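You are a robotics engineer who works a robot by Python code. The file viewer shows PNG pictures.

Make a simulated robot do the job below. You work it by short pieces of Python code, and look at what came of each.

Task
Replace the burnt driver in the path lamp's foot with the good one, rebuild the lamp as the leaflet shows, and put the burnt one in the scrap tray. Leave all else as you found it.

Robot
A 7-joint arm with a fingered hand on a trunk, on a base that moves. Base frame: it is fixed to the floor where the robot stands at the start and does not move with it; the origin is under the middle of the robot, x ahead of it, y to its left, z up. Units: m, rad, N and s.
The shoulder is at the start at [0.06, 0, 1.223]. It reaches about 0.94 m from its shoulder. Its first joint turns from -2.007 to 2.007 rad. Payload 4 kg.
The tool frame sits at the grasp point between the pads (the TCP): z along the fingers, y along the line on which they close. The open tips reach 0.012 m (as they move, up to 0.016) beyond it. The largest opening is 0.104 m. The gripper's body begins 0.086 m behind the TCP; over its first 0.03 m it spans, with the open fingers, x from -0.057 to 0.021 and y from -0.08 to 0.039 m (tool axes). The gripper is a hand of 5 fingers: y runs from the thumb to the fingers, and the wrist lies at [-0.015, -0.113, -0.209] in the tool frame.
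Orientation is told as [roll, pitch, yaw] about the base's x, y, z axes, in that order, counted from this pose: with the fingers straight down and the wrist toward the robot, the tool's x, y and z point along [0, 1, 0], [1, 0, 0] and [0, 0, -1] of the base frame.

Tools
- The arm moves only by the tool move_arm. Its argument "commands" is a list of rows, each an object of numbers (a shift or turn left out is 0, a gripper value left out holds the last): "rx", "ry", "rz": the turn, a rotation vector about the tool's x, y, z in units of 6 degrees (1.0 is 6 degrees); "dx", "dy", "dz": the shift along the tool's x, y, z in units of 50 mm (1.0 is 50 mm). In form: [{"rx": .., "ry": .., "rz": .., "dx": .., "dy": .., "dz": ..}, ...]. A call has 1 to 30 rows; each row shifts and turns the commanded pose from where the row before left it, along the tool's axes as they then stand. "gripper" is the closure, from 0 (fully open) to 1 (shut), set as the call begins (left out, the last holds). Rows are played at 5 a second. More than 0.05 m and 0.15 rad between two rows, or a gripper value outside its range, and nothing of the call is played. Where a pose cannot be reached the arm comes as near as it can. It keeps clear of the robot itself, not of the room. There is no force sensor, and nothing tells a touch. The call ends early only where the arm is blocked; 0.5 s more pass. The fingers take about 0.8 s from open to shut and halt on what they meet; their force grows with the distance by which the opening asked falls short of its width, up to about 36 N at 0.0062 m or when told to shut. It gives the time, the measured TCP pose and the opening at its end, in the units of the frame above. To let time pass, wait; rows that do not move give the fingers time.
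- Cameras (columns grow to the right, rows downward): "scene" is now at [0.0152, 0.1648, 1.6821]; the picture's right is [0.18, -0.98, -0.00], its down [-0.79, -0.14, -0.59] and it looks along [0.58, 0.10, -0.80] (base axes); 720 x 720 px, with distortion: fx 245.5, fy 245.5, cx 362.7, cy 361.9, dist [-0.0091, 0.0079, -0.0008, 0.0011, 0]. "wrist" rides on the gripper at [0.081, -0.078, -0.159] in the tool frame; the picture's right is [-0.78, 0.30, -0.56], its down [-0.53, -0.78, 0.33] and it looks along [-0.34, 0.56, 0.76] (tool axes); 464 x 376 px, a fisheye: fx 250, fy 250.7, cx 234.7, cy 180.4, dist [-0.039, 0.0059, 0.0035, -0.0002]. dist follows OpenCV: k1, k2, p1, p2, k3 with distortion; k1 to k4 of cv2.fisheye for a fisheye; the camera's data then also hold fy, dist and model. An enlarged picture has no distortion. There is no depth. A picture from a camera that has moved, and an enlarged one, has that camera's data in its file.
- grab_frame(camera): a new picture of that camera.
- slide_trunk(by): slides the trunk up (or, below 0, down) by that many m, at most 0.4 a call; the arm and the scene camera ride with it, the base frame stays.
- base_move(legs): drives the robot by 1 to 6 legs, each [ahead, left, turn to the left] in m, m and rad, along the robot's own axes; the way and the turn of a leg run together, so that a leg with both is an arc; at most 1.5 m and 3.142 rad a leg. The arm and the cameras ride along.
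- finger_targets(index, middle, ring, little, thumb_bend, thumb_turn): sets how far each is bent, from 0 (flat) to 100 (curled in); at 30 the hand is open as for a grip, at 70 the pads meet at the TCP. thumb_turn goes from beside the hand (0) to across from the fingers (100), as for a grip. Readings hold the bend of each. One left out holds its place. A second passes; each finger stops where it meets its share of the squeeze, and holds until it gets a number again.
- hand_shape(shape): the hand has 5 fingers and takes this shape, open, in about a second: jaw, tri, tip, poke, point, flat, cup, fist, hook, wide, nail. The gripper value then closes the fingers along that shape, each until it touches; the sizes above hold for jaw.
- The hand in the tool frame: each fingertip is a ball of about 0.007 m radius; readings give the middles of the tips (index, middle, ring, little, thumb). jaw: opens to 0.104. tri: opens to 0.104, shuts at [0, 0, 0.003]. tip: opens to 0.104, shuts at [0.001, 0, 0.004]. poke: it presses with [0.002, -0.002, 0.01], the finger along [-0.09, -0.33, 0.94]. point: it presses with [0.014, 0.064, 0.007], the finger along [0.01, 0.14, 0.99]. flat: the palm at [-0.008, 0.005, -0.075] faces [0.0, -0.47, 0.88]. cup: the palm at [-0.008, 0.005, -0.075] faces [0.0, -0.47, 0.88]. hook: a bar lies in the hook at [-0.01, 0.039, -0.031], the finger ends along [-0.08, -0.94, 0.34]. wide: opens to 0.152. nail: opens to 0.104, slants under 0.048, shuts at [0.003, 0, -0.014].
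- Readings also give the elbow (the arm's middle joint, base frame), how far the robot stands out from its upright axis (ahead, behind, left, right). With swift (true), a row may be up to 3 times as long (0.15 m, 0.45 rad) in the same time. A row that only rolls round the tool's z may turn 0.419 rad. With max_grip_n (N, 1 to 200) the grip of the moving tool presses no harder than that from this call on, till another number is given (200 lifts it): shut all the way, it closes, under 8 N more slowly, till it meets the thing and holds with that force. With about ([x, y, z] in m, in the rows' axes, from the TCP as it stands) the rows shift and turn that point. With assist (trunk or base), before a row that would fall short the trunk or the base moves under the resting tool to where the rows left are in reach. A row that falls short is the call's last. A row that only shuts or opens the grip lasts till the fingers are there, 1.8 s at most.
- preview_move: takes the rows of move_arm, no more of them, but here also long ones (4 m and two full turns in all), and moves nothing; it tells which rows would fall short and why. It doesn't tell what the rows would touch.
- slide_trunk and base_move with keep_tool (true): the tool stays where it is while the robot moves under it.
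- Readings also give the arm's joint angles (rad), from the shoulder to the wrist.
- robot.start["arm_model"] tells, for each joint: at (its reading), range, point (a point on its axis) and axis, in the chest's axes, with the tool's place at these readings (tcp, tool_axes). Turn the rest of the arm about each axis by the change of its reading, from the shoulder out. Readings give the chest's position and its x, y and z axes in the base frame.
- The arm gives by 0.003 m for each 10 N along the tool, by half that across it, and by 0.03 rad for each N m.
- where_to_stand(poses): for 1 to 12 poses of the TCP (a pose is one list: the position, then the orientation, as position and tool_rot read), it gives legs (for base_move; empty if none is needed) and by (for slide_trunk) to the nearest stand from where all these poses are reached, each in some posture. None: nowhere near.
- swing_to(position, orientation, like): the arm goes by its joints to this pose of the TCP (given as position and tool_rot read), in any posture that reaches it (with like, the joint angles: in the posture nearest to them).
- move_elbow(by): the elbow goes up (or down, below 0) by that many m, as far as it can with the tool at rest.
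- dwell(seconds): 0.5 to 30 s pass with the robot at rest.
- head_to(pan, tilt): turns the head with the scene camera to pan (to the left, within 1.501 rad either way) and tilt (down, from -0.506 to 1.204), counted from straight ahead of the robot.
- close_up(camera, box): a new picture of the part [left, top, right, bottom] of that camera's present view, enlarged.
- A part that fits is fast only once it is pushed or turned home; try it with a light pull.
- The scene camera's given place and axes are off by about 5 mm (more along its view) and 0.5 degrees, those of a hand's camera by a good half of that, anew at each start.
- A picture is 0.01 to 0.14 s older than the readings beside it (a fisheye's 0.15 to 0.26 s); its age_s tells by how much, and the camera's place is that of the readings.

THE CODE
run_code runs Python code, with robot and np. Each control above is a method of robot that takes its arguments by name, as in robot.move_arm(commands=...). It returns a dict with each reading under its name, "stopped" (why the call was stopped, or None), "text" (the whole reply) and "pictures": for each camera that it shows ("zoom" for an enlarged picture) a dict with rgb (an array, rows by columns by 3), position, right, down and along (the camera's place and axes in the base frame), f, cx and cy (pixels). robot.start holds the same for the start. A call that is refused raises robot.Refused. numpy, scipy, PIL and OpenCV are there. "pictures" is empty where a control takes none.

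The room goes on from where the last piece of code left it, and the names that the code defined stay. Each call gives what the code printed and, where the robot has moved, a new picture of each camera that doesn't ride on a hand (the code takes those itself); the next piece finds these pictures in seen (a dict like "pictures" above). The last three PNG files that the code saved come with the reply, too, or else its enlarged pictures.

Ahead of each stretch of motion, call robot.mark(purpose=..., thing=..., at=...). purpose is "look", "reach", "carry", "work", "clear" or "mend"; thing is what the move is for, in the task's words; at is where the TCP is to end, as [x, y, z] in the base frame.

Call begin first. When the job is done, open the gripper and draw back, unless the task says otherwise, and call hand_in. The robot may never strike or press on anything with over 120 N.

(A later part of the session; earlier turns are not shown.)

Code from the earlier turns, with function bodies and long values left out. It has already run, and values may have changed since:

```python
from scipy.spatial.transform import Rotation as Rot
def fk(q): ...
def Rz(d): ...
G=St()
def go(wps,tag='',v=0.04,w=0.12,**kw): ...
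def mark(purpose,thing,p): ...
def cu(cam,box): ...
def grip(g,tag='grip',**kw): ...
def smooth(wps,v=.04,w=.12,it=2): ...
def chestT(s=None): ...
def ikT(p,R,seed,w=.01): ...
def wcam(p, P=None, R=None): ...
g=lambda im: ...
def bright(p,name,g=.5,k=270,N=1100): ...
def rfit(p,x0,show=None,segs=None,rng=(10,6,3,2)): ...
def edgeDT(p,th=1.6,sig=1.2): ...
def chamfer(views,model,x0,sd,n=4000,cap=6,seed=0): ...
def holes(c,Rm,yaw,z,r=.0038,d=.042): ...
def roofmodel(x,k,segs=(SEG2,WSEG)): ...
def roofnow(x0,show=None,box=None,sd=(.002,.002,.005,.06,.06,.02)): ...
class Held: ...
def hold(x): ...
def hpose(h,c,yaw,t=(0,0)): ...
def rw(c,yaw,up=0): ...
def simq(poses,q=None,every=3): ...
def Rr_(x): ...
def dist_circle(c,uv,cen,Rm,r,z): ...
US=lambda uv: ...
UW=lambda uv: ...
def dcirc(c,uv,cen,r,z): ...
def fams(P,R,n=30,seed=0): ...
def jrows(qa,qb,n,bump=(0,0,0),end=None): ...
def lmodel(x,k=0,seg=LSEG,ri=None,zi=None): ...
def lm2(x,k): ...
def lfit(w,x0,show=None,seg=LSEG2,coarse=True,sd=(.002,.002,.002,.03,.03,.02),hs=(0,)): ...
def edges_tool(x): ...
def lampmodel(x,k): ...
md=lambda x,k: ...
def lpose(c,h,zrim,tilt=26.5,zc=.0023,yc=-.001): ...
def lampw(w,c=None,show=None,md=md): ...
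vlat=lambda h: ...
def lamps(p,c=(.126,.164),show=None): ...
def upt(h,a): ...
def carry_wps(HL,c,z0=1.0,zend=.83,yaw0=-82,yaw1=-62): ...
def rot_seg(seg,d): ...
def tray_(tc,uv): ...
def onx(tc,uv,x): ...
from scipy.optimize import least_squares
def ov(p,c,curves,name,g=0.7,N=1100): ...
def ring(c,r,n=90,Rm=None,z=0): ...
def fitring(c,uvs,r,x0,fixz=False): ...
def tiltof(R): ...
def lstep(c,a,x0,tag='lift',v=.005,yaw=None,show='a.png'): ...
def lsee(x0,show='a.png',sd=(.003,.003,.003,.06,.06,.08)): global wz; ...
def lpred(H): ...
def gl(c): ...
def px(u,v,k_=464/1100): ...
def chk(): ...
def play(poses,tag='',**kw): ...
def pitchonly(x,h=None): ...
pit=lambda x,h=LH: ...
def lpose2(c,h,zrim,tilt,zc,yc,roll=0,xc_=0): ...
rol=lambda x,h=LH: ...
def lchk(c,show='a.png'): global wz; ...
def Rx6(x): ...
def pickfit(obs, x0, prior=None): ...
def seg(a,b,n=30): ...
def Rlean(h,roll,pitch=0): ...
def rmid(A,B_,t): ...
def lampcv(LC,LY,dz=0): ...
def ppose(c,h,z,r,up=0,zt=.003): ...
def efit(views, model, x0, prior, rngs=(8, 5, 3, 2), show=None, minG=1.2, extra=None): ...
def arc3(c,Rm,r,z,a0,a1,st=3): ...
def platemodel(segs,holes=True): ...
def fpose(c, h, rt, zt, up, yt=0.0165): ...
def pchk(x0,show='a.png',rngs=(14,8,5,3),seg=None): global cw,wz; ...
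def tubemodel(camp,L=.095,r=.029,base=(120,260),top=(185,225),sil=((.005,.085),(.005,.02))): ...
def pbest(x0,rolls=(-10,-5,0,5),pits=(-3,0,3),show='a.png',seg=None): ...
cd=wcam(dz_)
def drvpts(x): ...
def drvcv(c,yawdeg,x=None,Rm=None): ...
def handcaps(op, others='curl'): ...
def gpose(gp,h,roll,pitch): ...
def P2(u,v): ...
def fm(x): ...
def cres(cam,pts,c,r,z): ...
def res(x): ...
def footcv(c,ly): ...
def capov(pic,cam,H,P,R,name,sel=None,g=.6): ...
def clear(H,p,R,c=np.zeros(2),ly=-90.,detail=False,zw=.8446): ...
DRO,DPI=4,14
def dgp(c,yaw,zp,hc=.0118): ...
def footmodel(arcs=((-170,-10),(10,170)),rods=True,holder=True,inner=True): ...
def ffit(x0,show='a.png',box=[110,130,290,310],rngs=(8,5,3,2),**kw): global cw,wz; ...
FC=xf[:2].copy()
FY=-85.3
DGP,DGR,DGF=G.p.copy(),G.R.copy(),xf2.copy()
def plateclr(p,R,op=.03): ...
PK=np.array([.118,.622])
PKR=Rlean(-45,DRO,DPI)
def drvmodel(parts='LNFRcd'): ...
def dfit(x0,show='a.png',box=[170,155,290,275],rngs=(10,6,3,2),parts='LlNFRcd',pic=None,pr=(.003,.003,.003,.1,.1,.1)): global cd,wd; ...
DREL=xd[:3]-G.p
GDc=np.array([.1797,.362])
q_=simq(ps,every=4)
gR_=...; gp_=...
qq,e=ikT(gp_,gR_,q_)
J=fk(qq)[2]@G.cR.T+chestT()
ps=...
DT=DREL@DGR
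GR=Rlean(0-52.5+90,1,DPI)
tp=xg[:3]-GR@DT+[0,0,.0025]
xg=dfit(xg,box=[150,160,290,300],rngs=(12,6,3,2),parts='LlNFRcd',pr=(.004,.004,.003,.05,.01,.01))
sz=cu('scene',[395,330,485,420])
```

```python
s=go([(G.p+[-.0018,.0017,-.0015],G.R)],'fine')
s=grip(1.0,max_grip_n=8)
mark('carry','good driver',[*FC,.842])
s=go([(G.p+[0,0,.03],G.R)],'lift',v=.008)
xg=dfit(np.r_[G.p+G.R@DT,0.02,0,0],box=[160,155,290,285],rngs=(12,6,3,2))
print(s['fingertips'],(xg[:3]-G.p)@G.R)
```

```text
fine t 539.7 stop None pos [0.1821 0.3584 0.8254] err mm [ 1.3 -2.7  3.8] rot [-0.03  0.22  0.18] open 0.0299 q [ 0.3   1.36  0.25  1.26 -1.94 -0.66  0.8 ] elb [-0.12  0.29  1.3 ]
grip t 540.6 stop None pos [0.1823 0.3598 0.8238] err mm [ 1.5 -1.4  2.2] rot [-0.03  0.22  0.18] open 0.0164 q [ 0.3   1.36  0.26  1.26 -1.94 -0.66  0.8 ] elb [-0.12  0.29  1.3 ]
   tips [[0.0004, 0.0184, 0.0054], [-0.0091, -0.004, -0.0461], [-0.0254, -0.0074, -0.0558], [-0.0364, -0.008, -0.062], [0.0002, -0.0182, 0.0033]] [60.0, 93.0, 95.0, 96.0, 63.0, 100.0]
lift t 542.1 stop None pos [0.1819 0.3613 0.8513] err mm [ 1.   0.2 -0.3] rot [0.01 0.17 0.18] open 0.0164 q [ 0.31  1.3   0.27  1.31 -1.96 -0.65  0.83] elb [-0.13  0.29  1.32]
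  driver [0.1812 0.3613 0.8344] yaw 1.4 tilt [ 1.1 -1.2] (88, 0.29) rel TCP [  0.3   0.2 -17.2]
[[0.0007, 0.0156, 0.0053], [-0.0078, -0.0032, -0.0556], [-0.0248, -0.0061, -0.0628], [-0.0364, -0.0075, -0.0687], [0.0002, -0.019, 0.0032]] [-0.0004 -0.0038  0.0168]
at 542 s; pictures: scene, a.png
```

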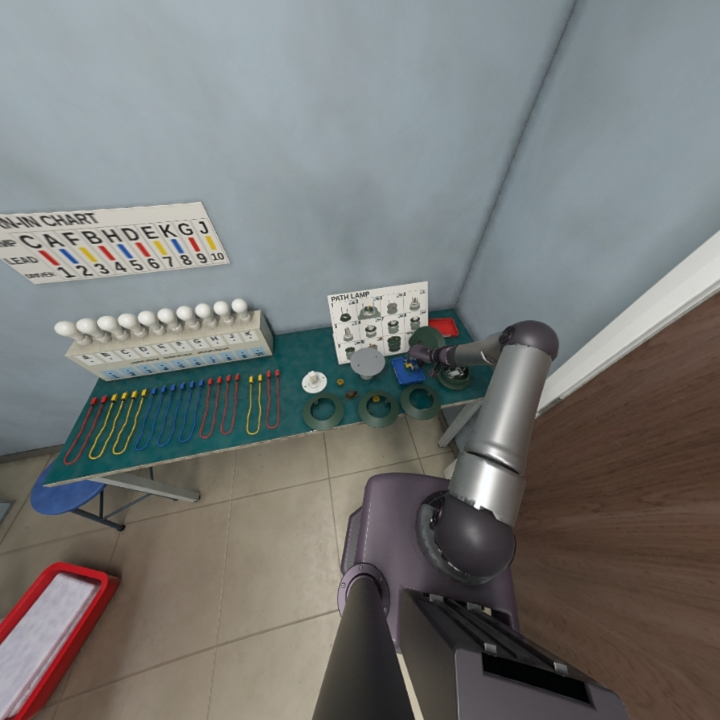

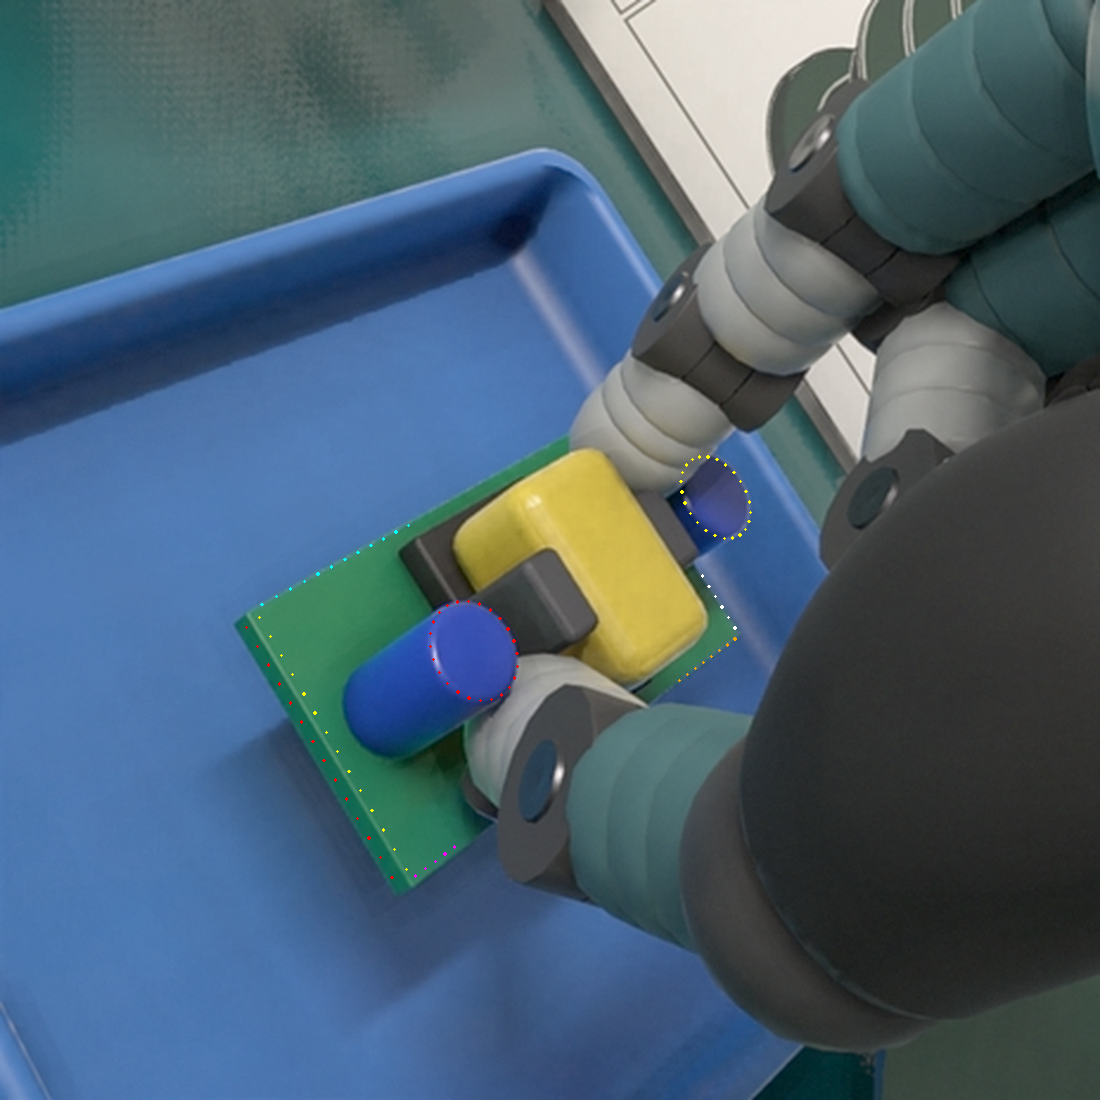

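```python
def dbest(x0,parts='LlNFRcd',show='a.png',pic=None,box=[160,155,290,285]):
    global wd,cd
    wd=pic or cu('wrist',box); cd=wcam(wd); best=None; v=x0[:3]-np.array(cd['position']); v/=np.linalg.norm(v)
    for dd in(-.004,-.002,0,.002):
        for tl in((0,0),(.03,0),(-.03,0),(0,.03),(0,-.03)):
            x1=x0.copy(); x1[:3]+=v*dd; x1[4:]+=tl
            x,q_=efit([(wd,cd)],drvmodel(parts),x1,[.003,.003,.003,.1,.1,.1],rngs=(5,3,1.5))
            sc_=-q_[0]+q_[1]*40
            if best is None or sc_<best[0]: best=(sc_,x,q_)
    x=best[1]; ov(wd,cd,drvmodel(parts)(x,0),show,g=.55)
    print('  driver',np.round(x[:3],4),'yaw %.1f'%np.degrees(x[3]),'tilt',np.round(np.degrees(x[4:]),1),best[2],'in tool',np.round((x[:3]-G.p)@G.R*1e3,1)); return x
xg=dbest(xg,pic=wd)
def Rx6_(x): return Rot.from_rotvec([x[4],x[5],0]).as_matrix()@Rz(np.degrees(x[3]))
HD=((xg[:3]-G.p)@G.R,G.R.T@Rx6_(xg))
def dpred(H=None):
    H=H or HD; R=G.R@H[1]; yaw=np.arctan2(R[1,0],R[0,0]); rv=Rot.from_matrix(R@Rz(np.degrees(yaw)).T).as_rotvec(); return np.r_[G.p+G.R@H[0],yaw,rv[:2]]
Rl=Rz(FY)@HD[1].T
print('hand for level driver:',np.round(Rl,3)); 
def hrp(R):
    o=least_squares(lambda v:Rot.from_matrix(Rlean(*v)@R.T).as_rotvec(),[np.degrees(np.arctan2(R[1,1],R[0,1])),0,10]); return np.round(o.x,1)
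print(hrp(Rl))
```

```text
driver [0.1783 0.3611 0.837 ] yaw 2.0 tilt [ 0.  -0.4] (106, 0.24) in tool [ 1.3 -5.5 13.7]
hand for level driver: [[ 0.764  0.623  0.168]
 [ 0.645 -0.746 -0.168]
 [ 0.021  0.237 -0.971]]
[-49.8   1.2  13.7]
at 542 s; pictures: a.png
```

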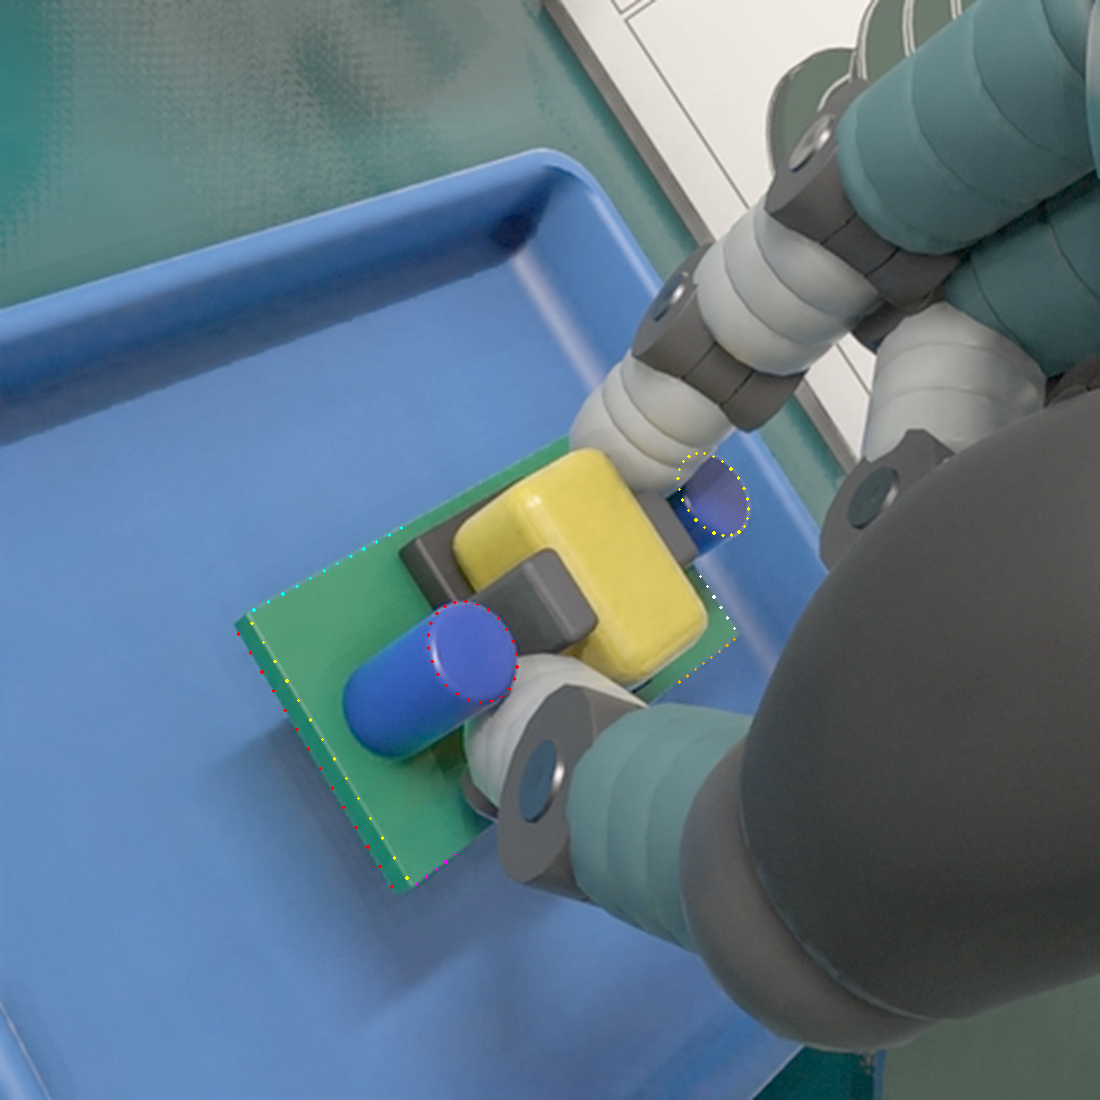

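```python
LR=Rlean(-49.8,3.2,14)
def dtcp(c,R): return np.array(c)-R@HD[0]
FC=np.array([.1172,.1757]); tp=dtcp([*FC,.826],LR); print(tp,clear(handcaps(.021),tp,LR,FC,FY,True,.8465))
ps=smooth([(np.r_[G.p[:2],.90],G.R,.03),(np.array([.165,.33,1.0]),rmid(G.R,LR,.3)),(np.array([.13,.23,1.012]),rmid(G.R,LR,.85)),(np.r_[tp[:2],1.005],LR,.03),(np.r_[tp[:2],.975],LR,.02),(np.r_[tp[:2],.925],LR,.016)],v=.045,w=.14,it=1)
print(len(ps),min(clear(handcaps(.021),p_,R_,FC,FY,False,.8465) for p_,R_ in ps)); q_=simq(ps,every=4)
s=play(ps,'carry')
xf=ffit(np.r_[FC,.8465,np.radians(FY),0,0],box=[110,170,290,350],arcs=((70,250),),rods=1)
xg=dfit(dpred(),box=[160,155,290,285],rngs=(5,3,1.5),show='b.png')
```

```text
[0.1169 0.1728 0.8405] {'rodR': (3.8, 'm1'), 'rodL': (8.2, 'palm'), 'wall': (11.6, 't2')}
19 0.0037619454122188923
0 [0.181 0.361 0.87 ] [ 0.31  1.25  0.27  1.34 -1.96 -0.65  0.85] 0.0 elb [-0.13  0.29  1.33] wr [0.06 0.25 1.04]
4 [0.167 0.334 0.981] [ 0.42  0.92  0.38  1.67 -1.58 -0.39  0.78] 0.0 elb [-0.19  0.3   1.43] wr [0.02 0.27 1.16]
8 [0.145 0.274 1.007] [ 0.14  0.76  0.01  1.83 -0.6  -0.38  0.43] 0.0 elb [-0.18  0.39  1.48] wr [-0.02  0.3   1.18]
12 [0.122 0.195 1.006] [-0.19  0.82 -0.41  1.8   0.02 -0.28  0.44] 0.0 elb [-0.14  0.46  1.46] wr [-0.01  0.29  1.18]
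16 [0.117 0.173 0.948] [-0.19  0.99 -0.44  1.73  0.12 -0.35  0.48] 0.0 elb [-0.1   0.45  1.41] wr [-0.01  0.28  1.12]
18 [0.117 0.173 0.925] [-0.18  1.05 -0.43  1.71  0.14 -0.38  0.48] 0.0 elb [-0.09  0.45  1.4 ] wr [-0.01  0.28  1.1 ]
carry t 546.5 stop None pos [0.1161 0.1729 0.925 ] err mm [-0.9  0.1  0. ] rot [0.12 0.21 0.15] open 0.0179 q [-0.12  1.03 -0.36  1.71  0.21 -0.39  0.34] elb [-0.1   0.43  1.4 ]
  foot [0.1184 0.1755 0.8475] yaw -85.3 tilt [-0.03 -0.11] (147, 0.24)
  driver [0.1175 0.1755 0.9115] yaw -86.8 tilt [-0.2 -4.6] (99, 0.29) rel TCP [  0.6   2.7 -13.5]
at 547 s; pictures: scene, a.png, b.png
```

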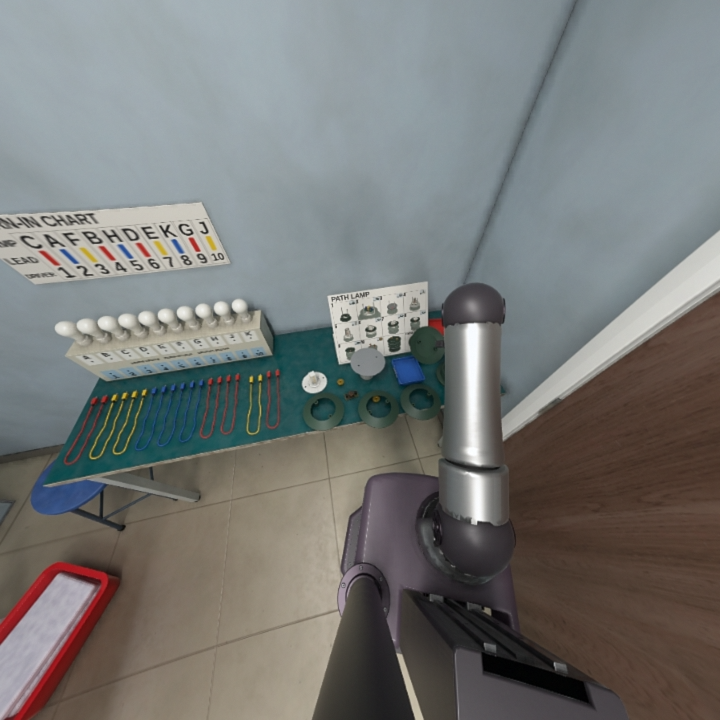

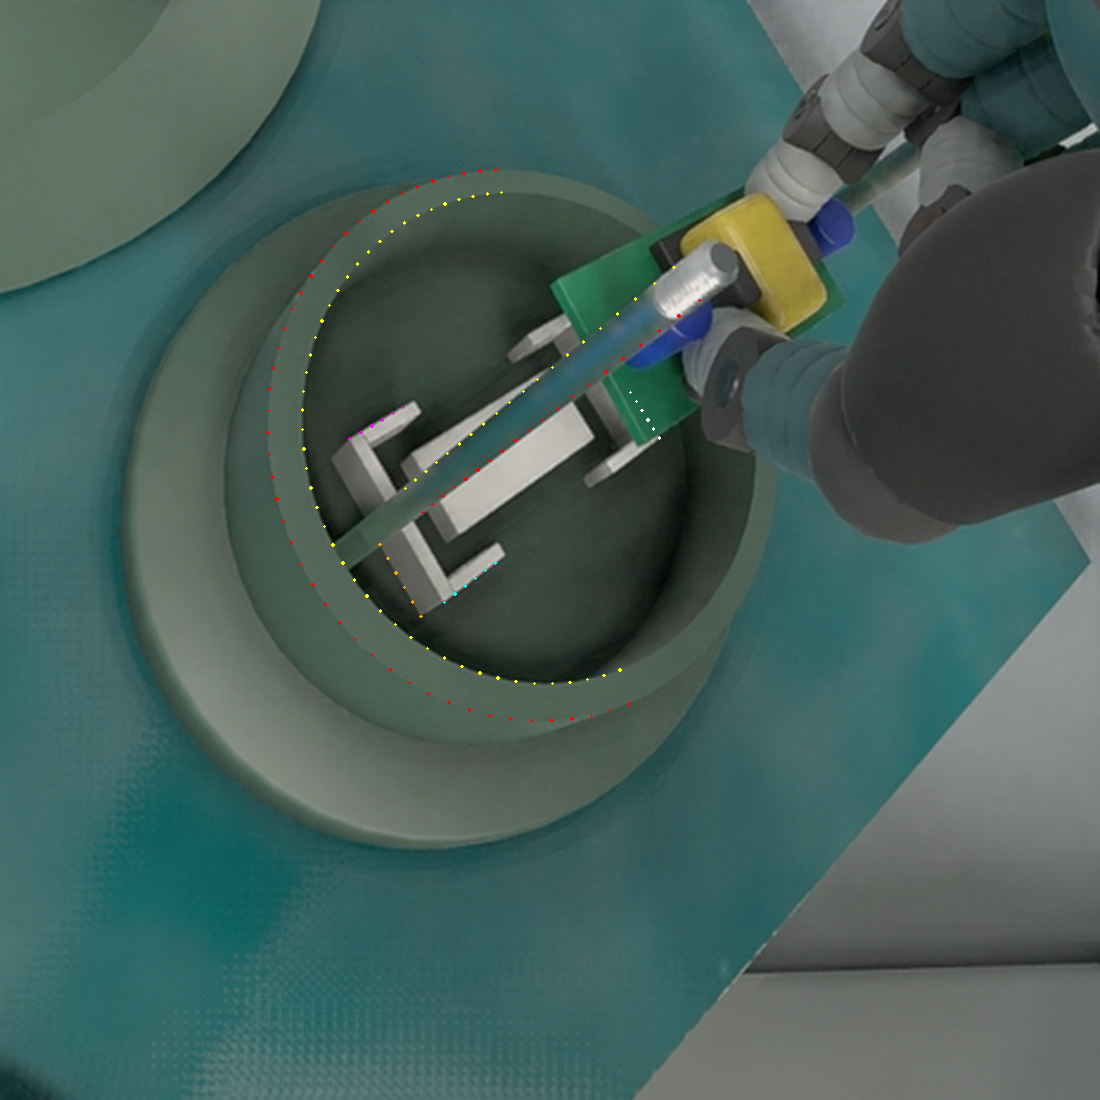

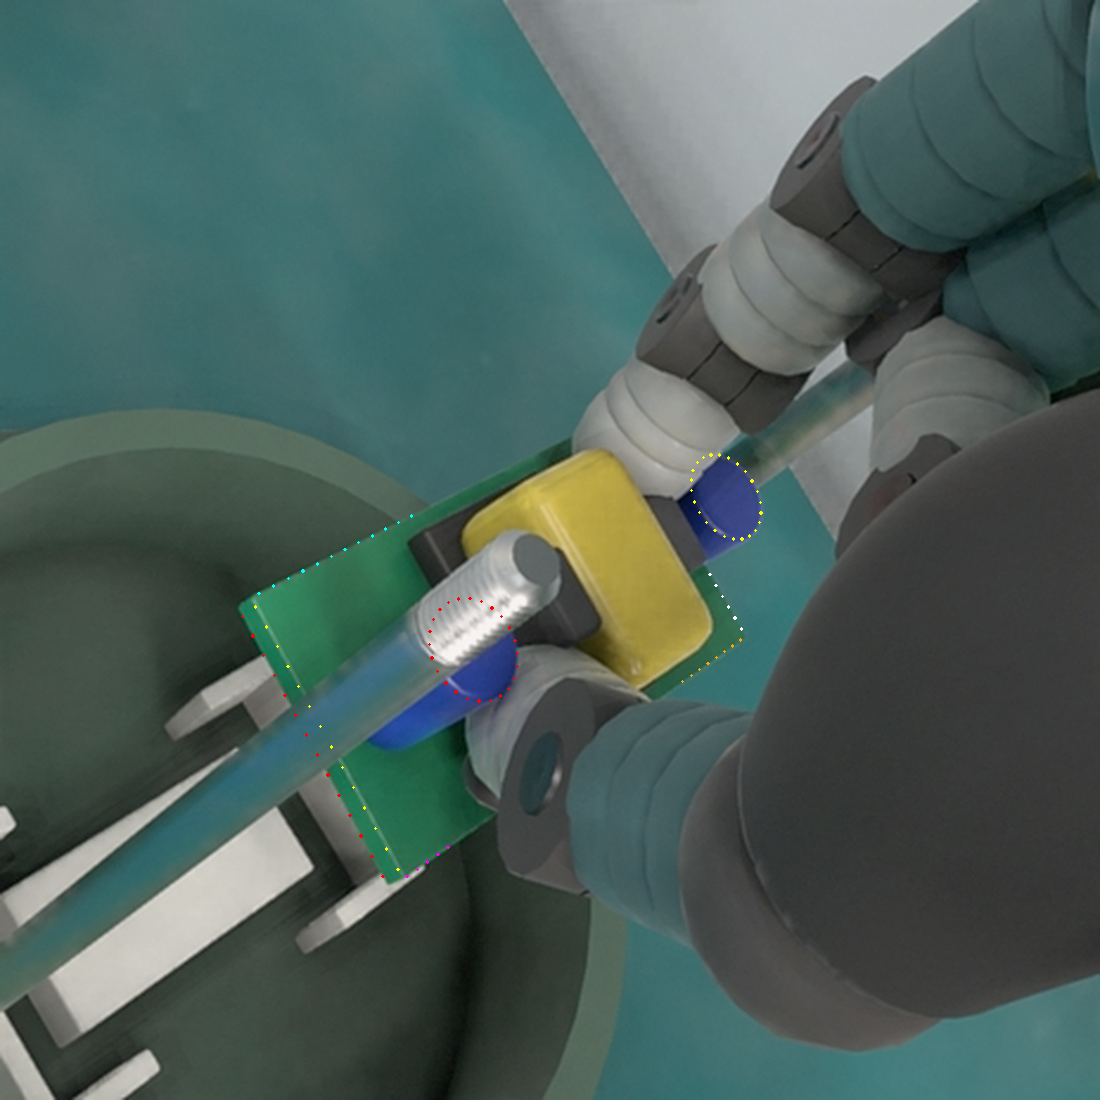

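```python
HD=((xg[:3]-G.p)@G.R,G.R.T@Rx6_(xg))
LR=Rot.from_euler('y',1,degrees=True).as_matrix()@Rz(1.3)@G.R; print(hrp(LR))
tp=dtcp([*xf[:2],xf[2]-.0205+.0105],LR); print(tp,clear(handcaps(.021),tp,LR,xf[:2],FY,True,xf[2]))
s=go([(np.r_[tp[:2],.915],LR,.008),(tp,LR,.009)],'down')
xf=ffit(xf,box=[130,100,320,290],arcs=((60,230),),rods=1,show='c.png')
xg=dfit(dpred(),box=[160,155,290,285],rngs=(5,3,1.5),show='b.png')
ov(wd,cd,footcv(xf[:2],np.degrees(xf[3]))[1:2],'a.png',g=.55)
print('driver - foot',np.round((xg[:3]-xf[:3]+[0,0,.0205])*1e3,1))
```

```text
[-48.5   2.5  13.3]
[0.1182 0.1728 0.851 ] {'rodR': (3.9, 'palm'), 'rodL': (7.6, 'palm'), 'wall': (16.3, 't2')}
down t 549.2 stop None pos [0.1186 0.1701 0.8506] err mm [ 0.5 -2.7 -0.4] rot [ 0.21  0.25 -0.13] open 0.0179 q [-0.09  1.22 -0.32  1.6   0.22 -0.46  0.35] elb [-0.07  0.41  1.34]
  foot [0.1172 0.177  0.8477] yaw -85.2 tilt [-0.36 -0.23] (141, 0.2)
  driver [0.1183 0.1757 0.8378] yaw -85.9 tilt [-0.4 -3.3] (77, 0.22) rel TCP [  0.1   2.9 -13.1]
driver - foot [ 1.1 -1.4 10.6]
at 549 s; pictures: scene, c.png, b.png, a.png
```

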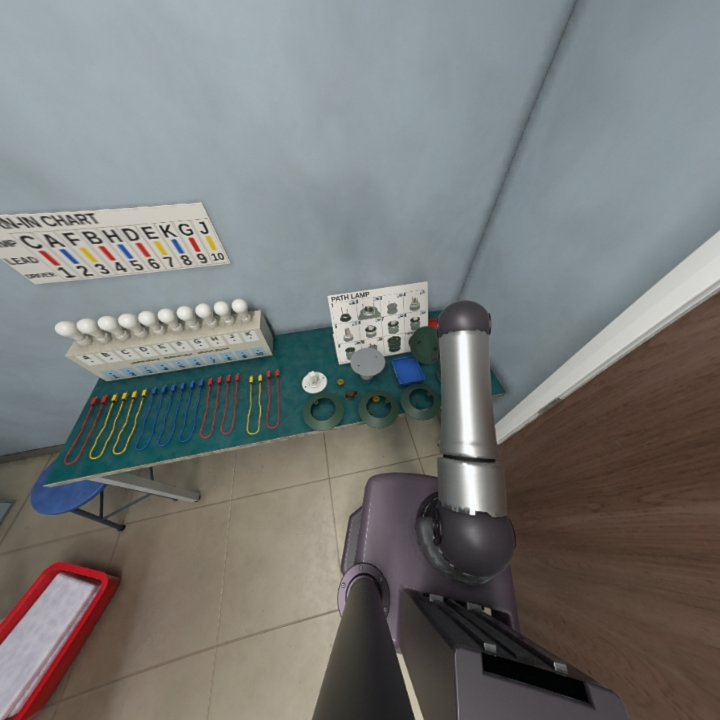

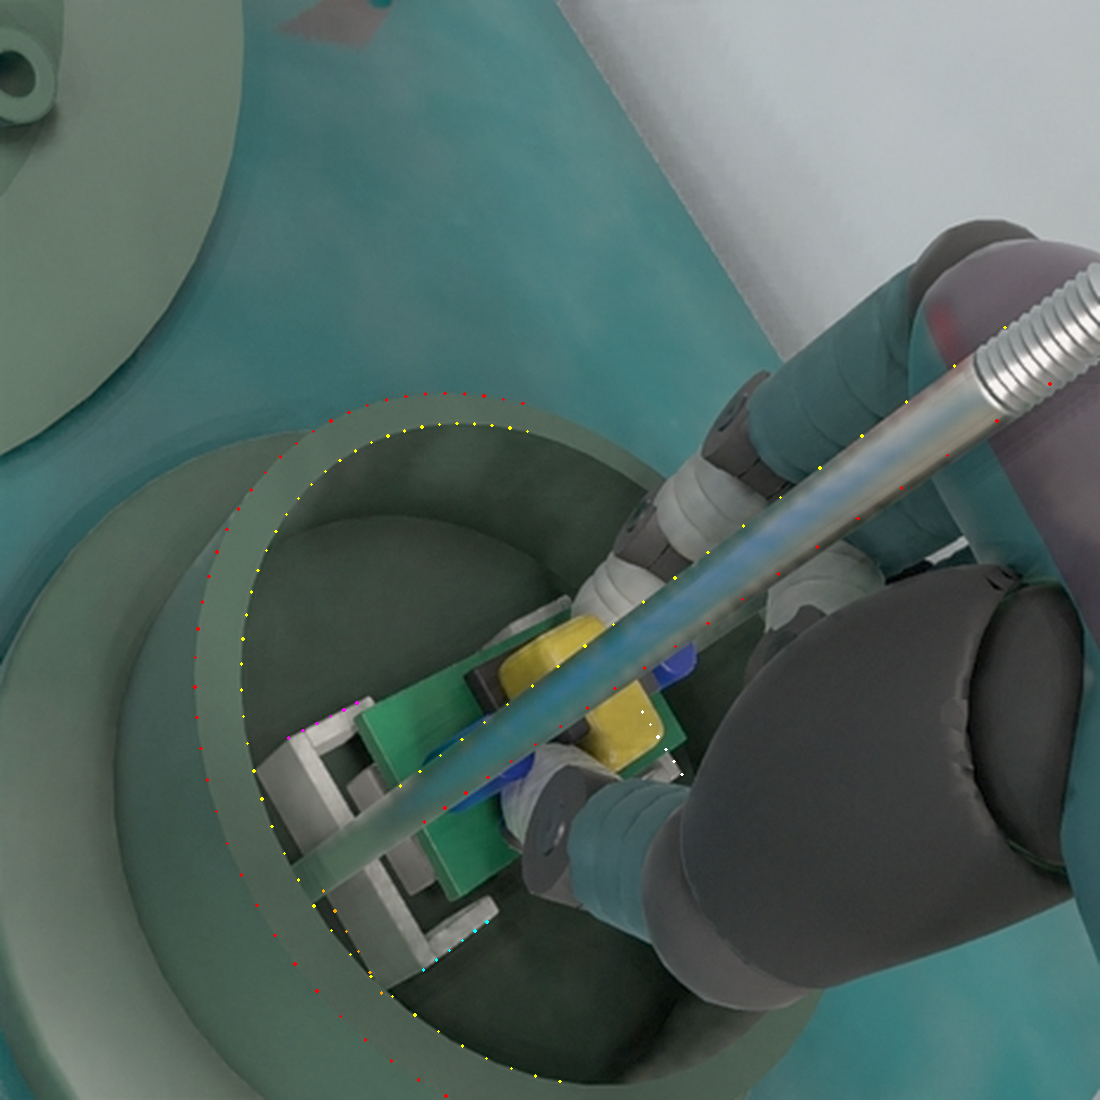

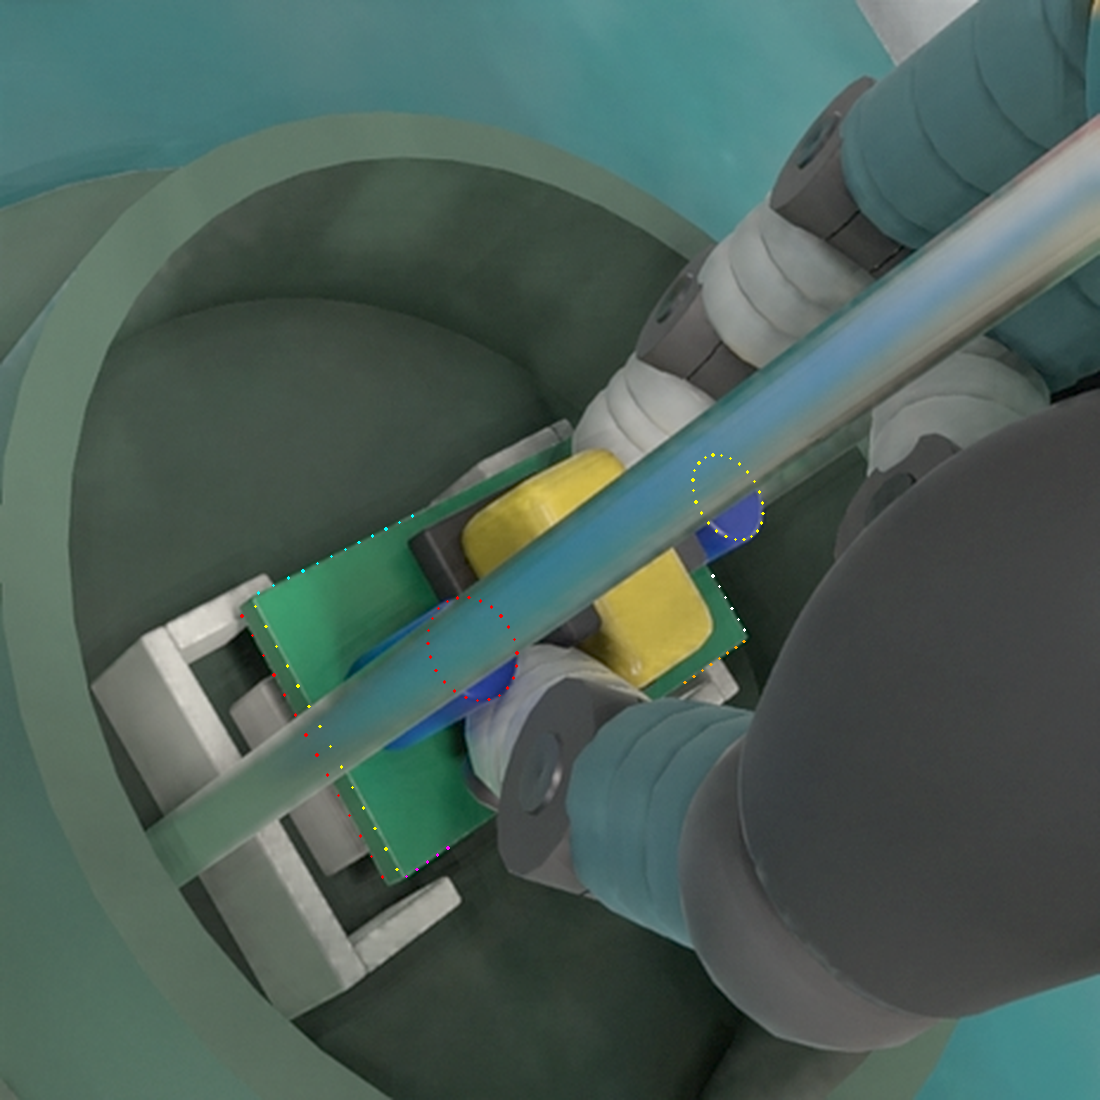

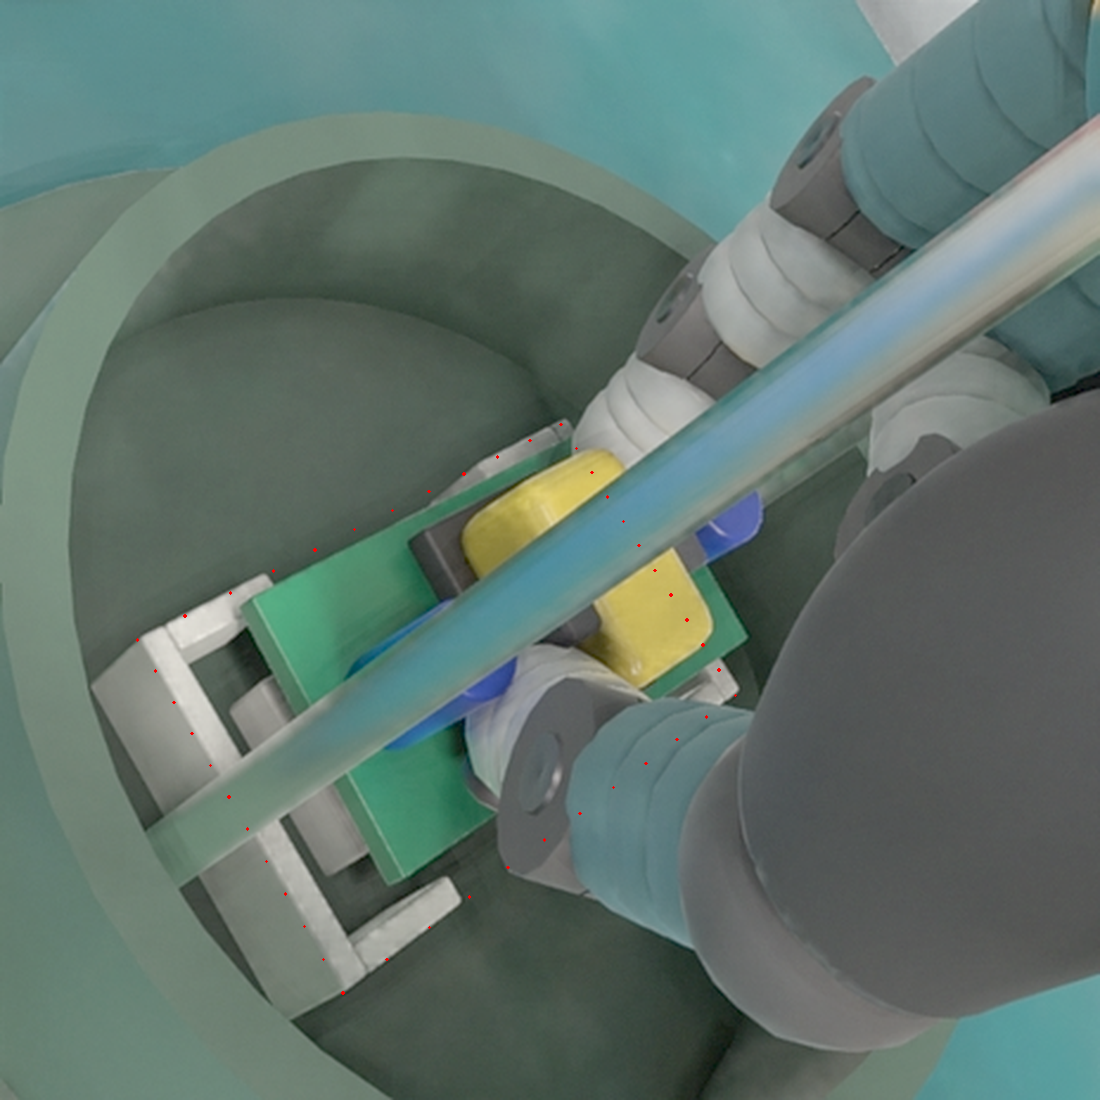

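```python
def dcheck(show=True):
    global xf,xg
    xf=ffit(xf,box=[130,100,320,290],arcs=((60,230),),rods=1,show='c.png')
    xg=dfit(dpred(),box=[160,155,290,285],rngs=(5,3,1.5),show='b.png',pr=(.001,.001,.001,.05,.05,.05))
    v=xg[:3]-np.array(cd['position']); v/=np.linalg.norm(v)
    d=xg[:3]+v*.0022-xf[:3]+[0,0,.0205]; print('driver - seat',np.round(d*1e3,1),'dyaw %.1f'%np.degrees(xg[3]-xf[3])); bright(wd,'a.png',g=.55); return d
s=go([(G.p+[-.0009,.002,-.003],Rz(.5)@G.R)],'fine',v=.002)
d_=dcheck()
```

```text
fine t 550.2 stop None pos [0.1171 0.1741 0.8482] err mm [-0.2 -0.7  0.2] rot [ 0.17  0.29 -0.07] open 0.0183 q [-0.09  1.22 -0.32  1.61  0.22 -0.47  0.35] elb [-0.07  0.41  1.34]
  foot [0.1172 0.1762 0.847 ] yaw -85.2 tilt [-0.37 -0.23] (137, 0.22)
  driver [0.1171 0.1778 0.8349] yaw -85.9 tilt [-0.2 -2.5] (86, 0.27) rel TCP [ -0.1   3.  -13.1]
driver - seat [0.1 0.1 6.7] dyaw -0.7
at 550 s; pictures: scene, c.png, b.png, a.png
```

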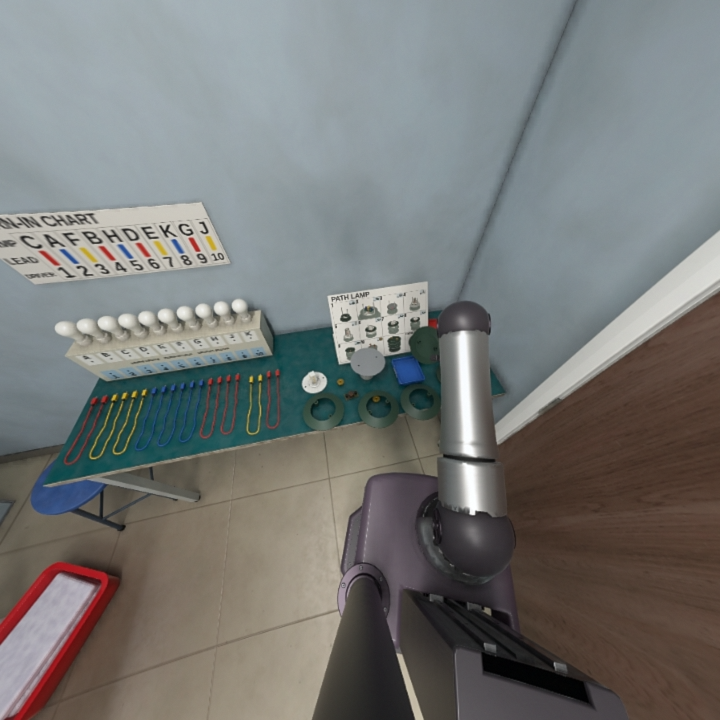

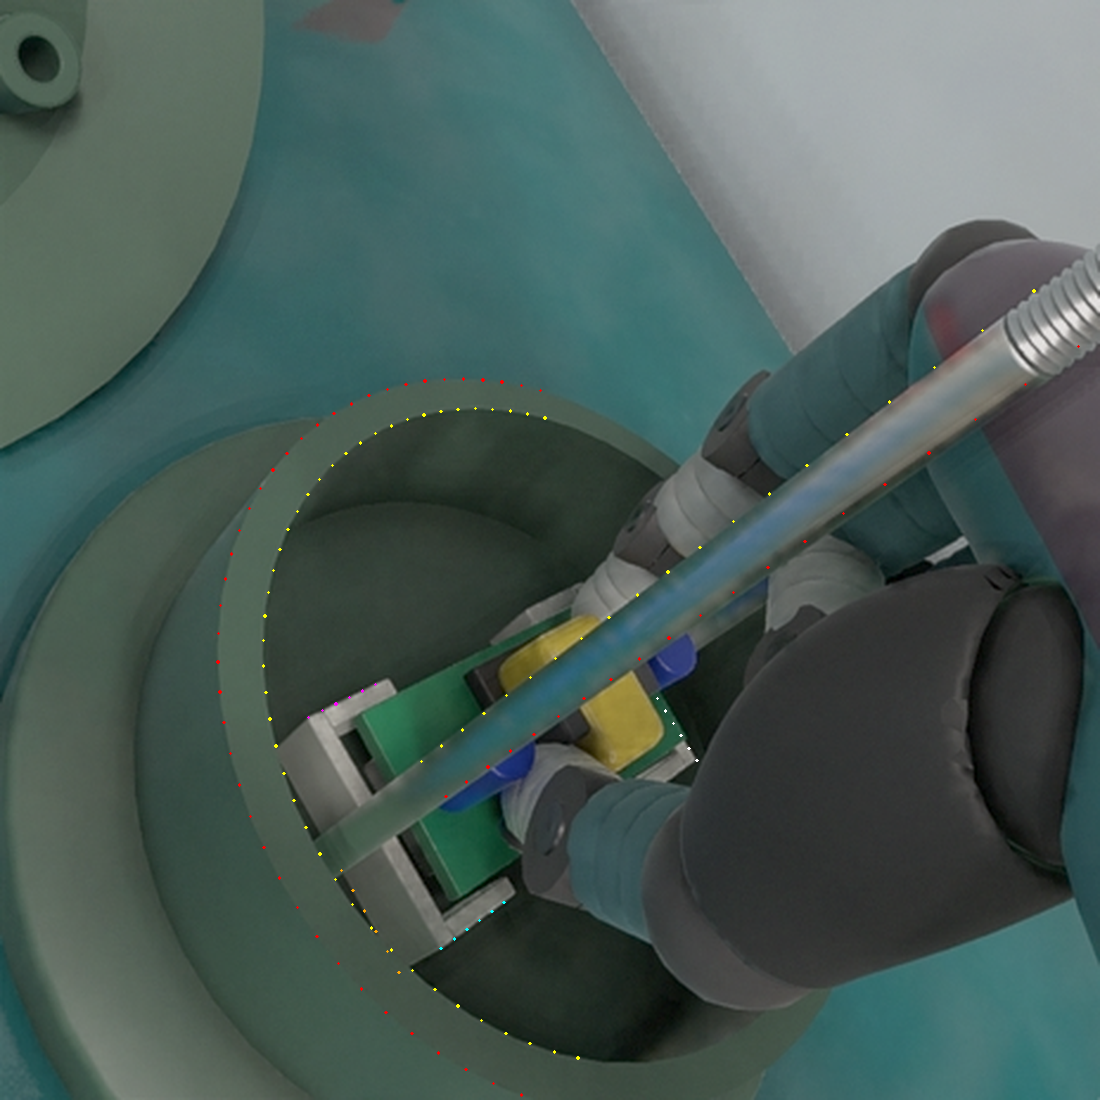

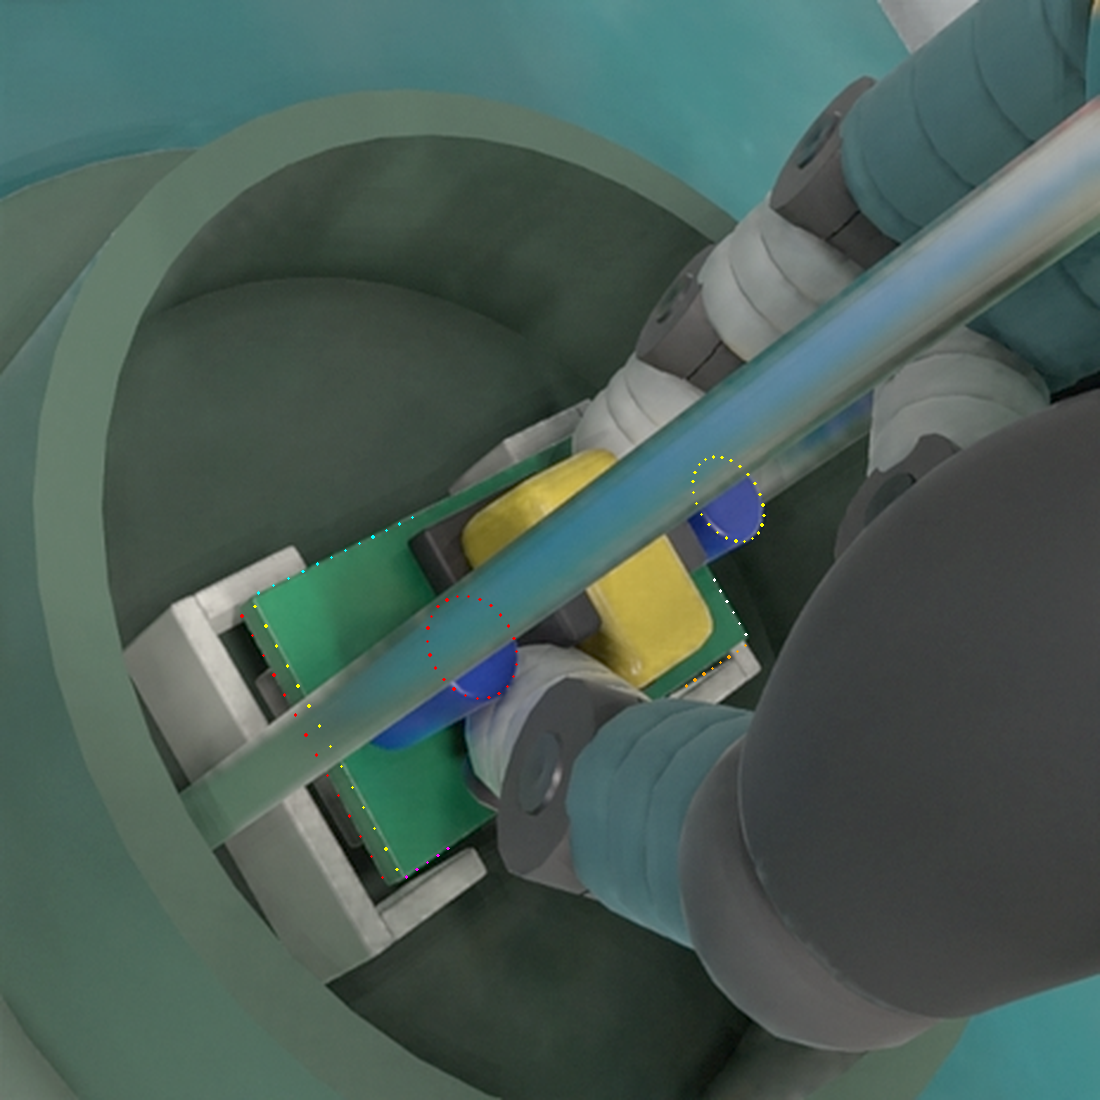

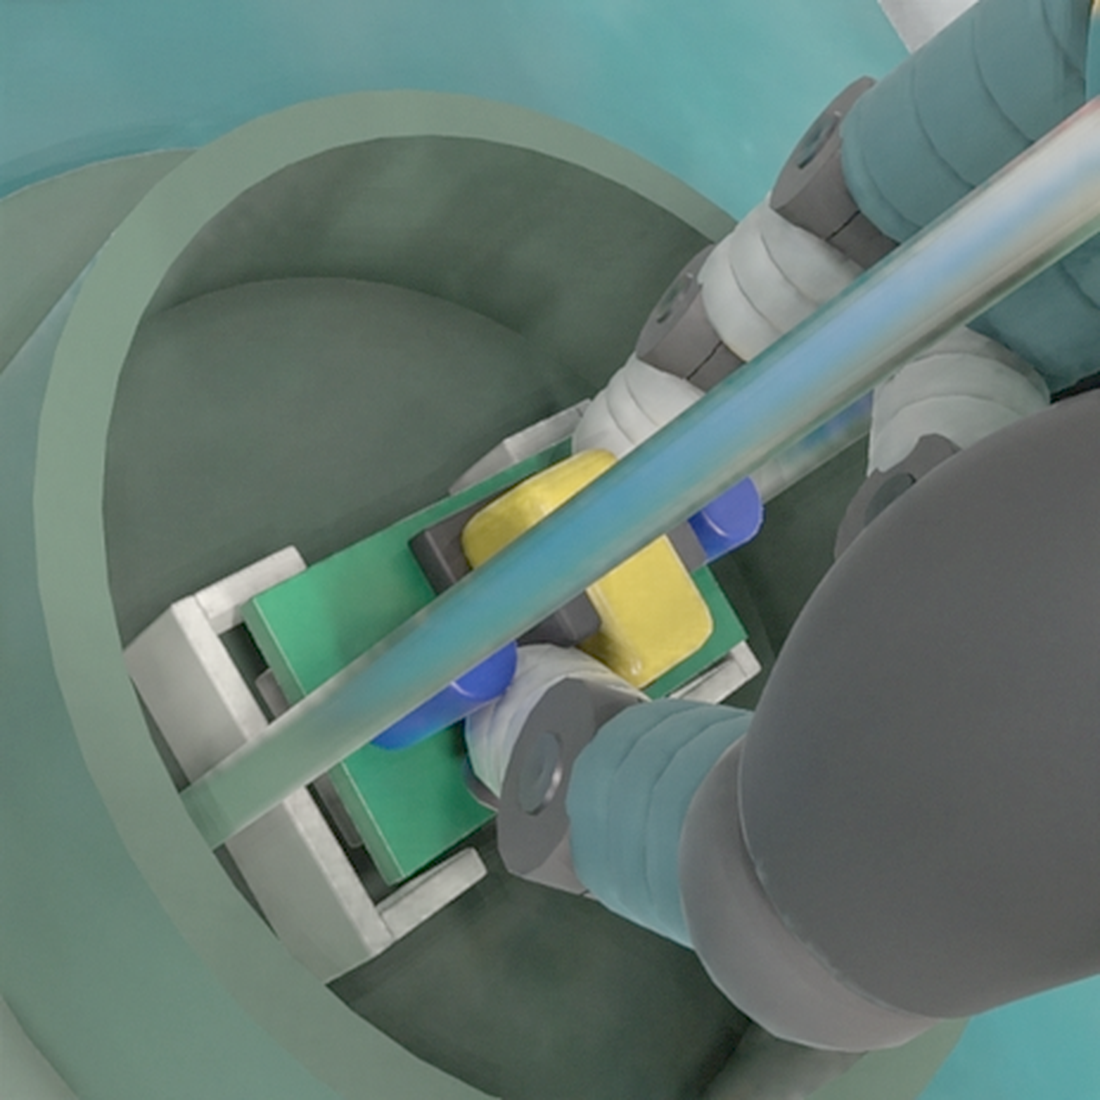

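```python
s=go([(G.p+[0,0,-.005],Rz(.5)@G.R)],'in',v=.0015)
d_=dcheck(); print(s['fingertips'])
```

```text
in t 551.4 stop None pos [0.1159 0.1753 0.8439] err mm [-1.4  0.5  0.9] rot [ 0.14 -0.11 -0.21] open 0.0183 q [-0.08  1.23 -0.31  1.6   0.2  -0.49  0.35] elb [-0.07  0.41  1.34]
  foot [0.1177 0.1764 0.8463] yaw -85.2 tilt [-0.31  0.14] (138, 0.23)
  driver [0.117  0.1782 0.8304] yaw -85.2 tilt [ 0.2 -2.5] (87, 0.28) rel TCP [ -0.3   3.5 -12.6]
driver - seat [-0.5  0.4  2.9] dyaw 0.0
[[0.0002, 0.0145, 0.0035], [-0.0083, -0.0031, -0.0582], [-0.0251, -0.0043, -0.0644], [-0.0373, -0.0049, -0.0703], [0.0005, -0.0176, 0.0035]]
at 551 s; pictures: scene, c.png, b.png, a.png
```

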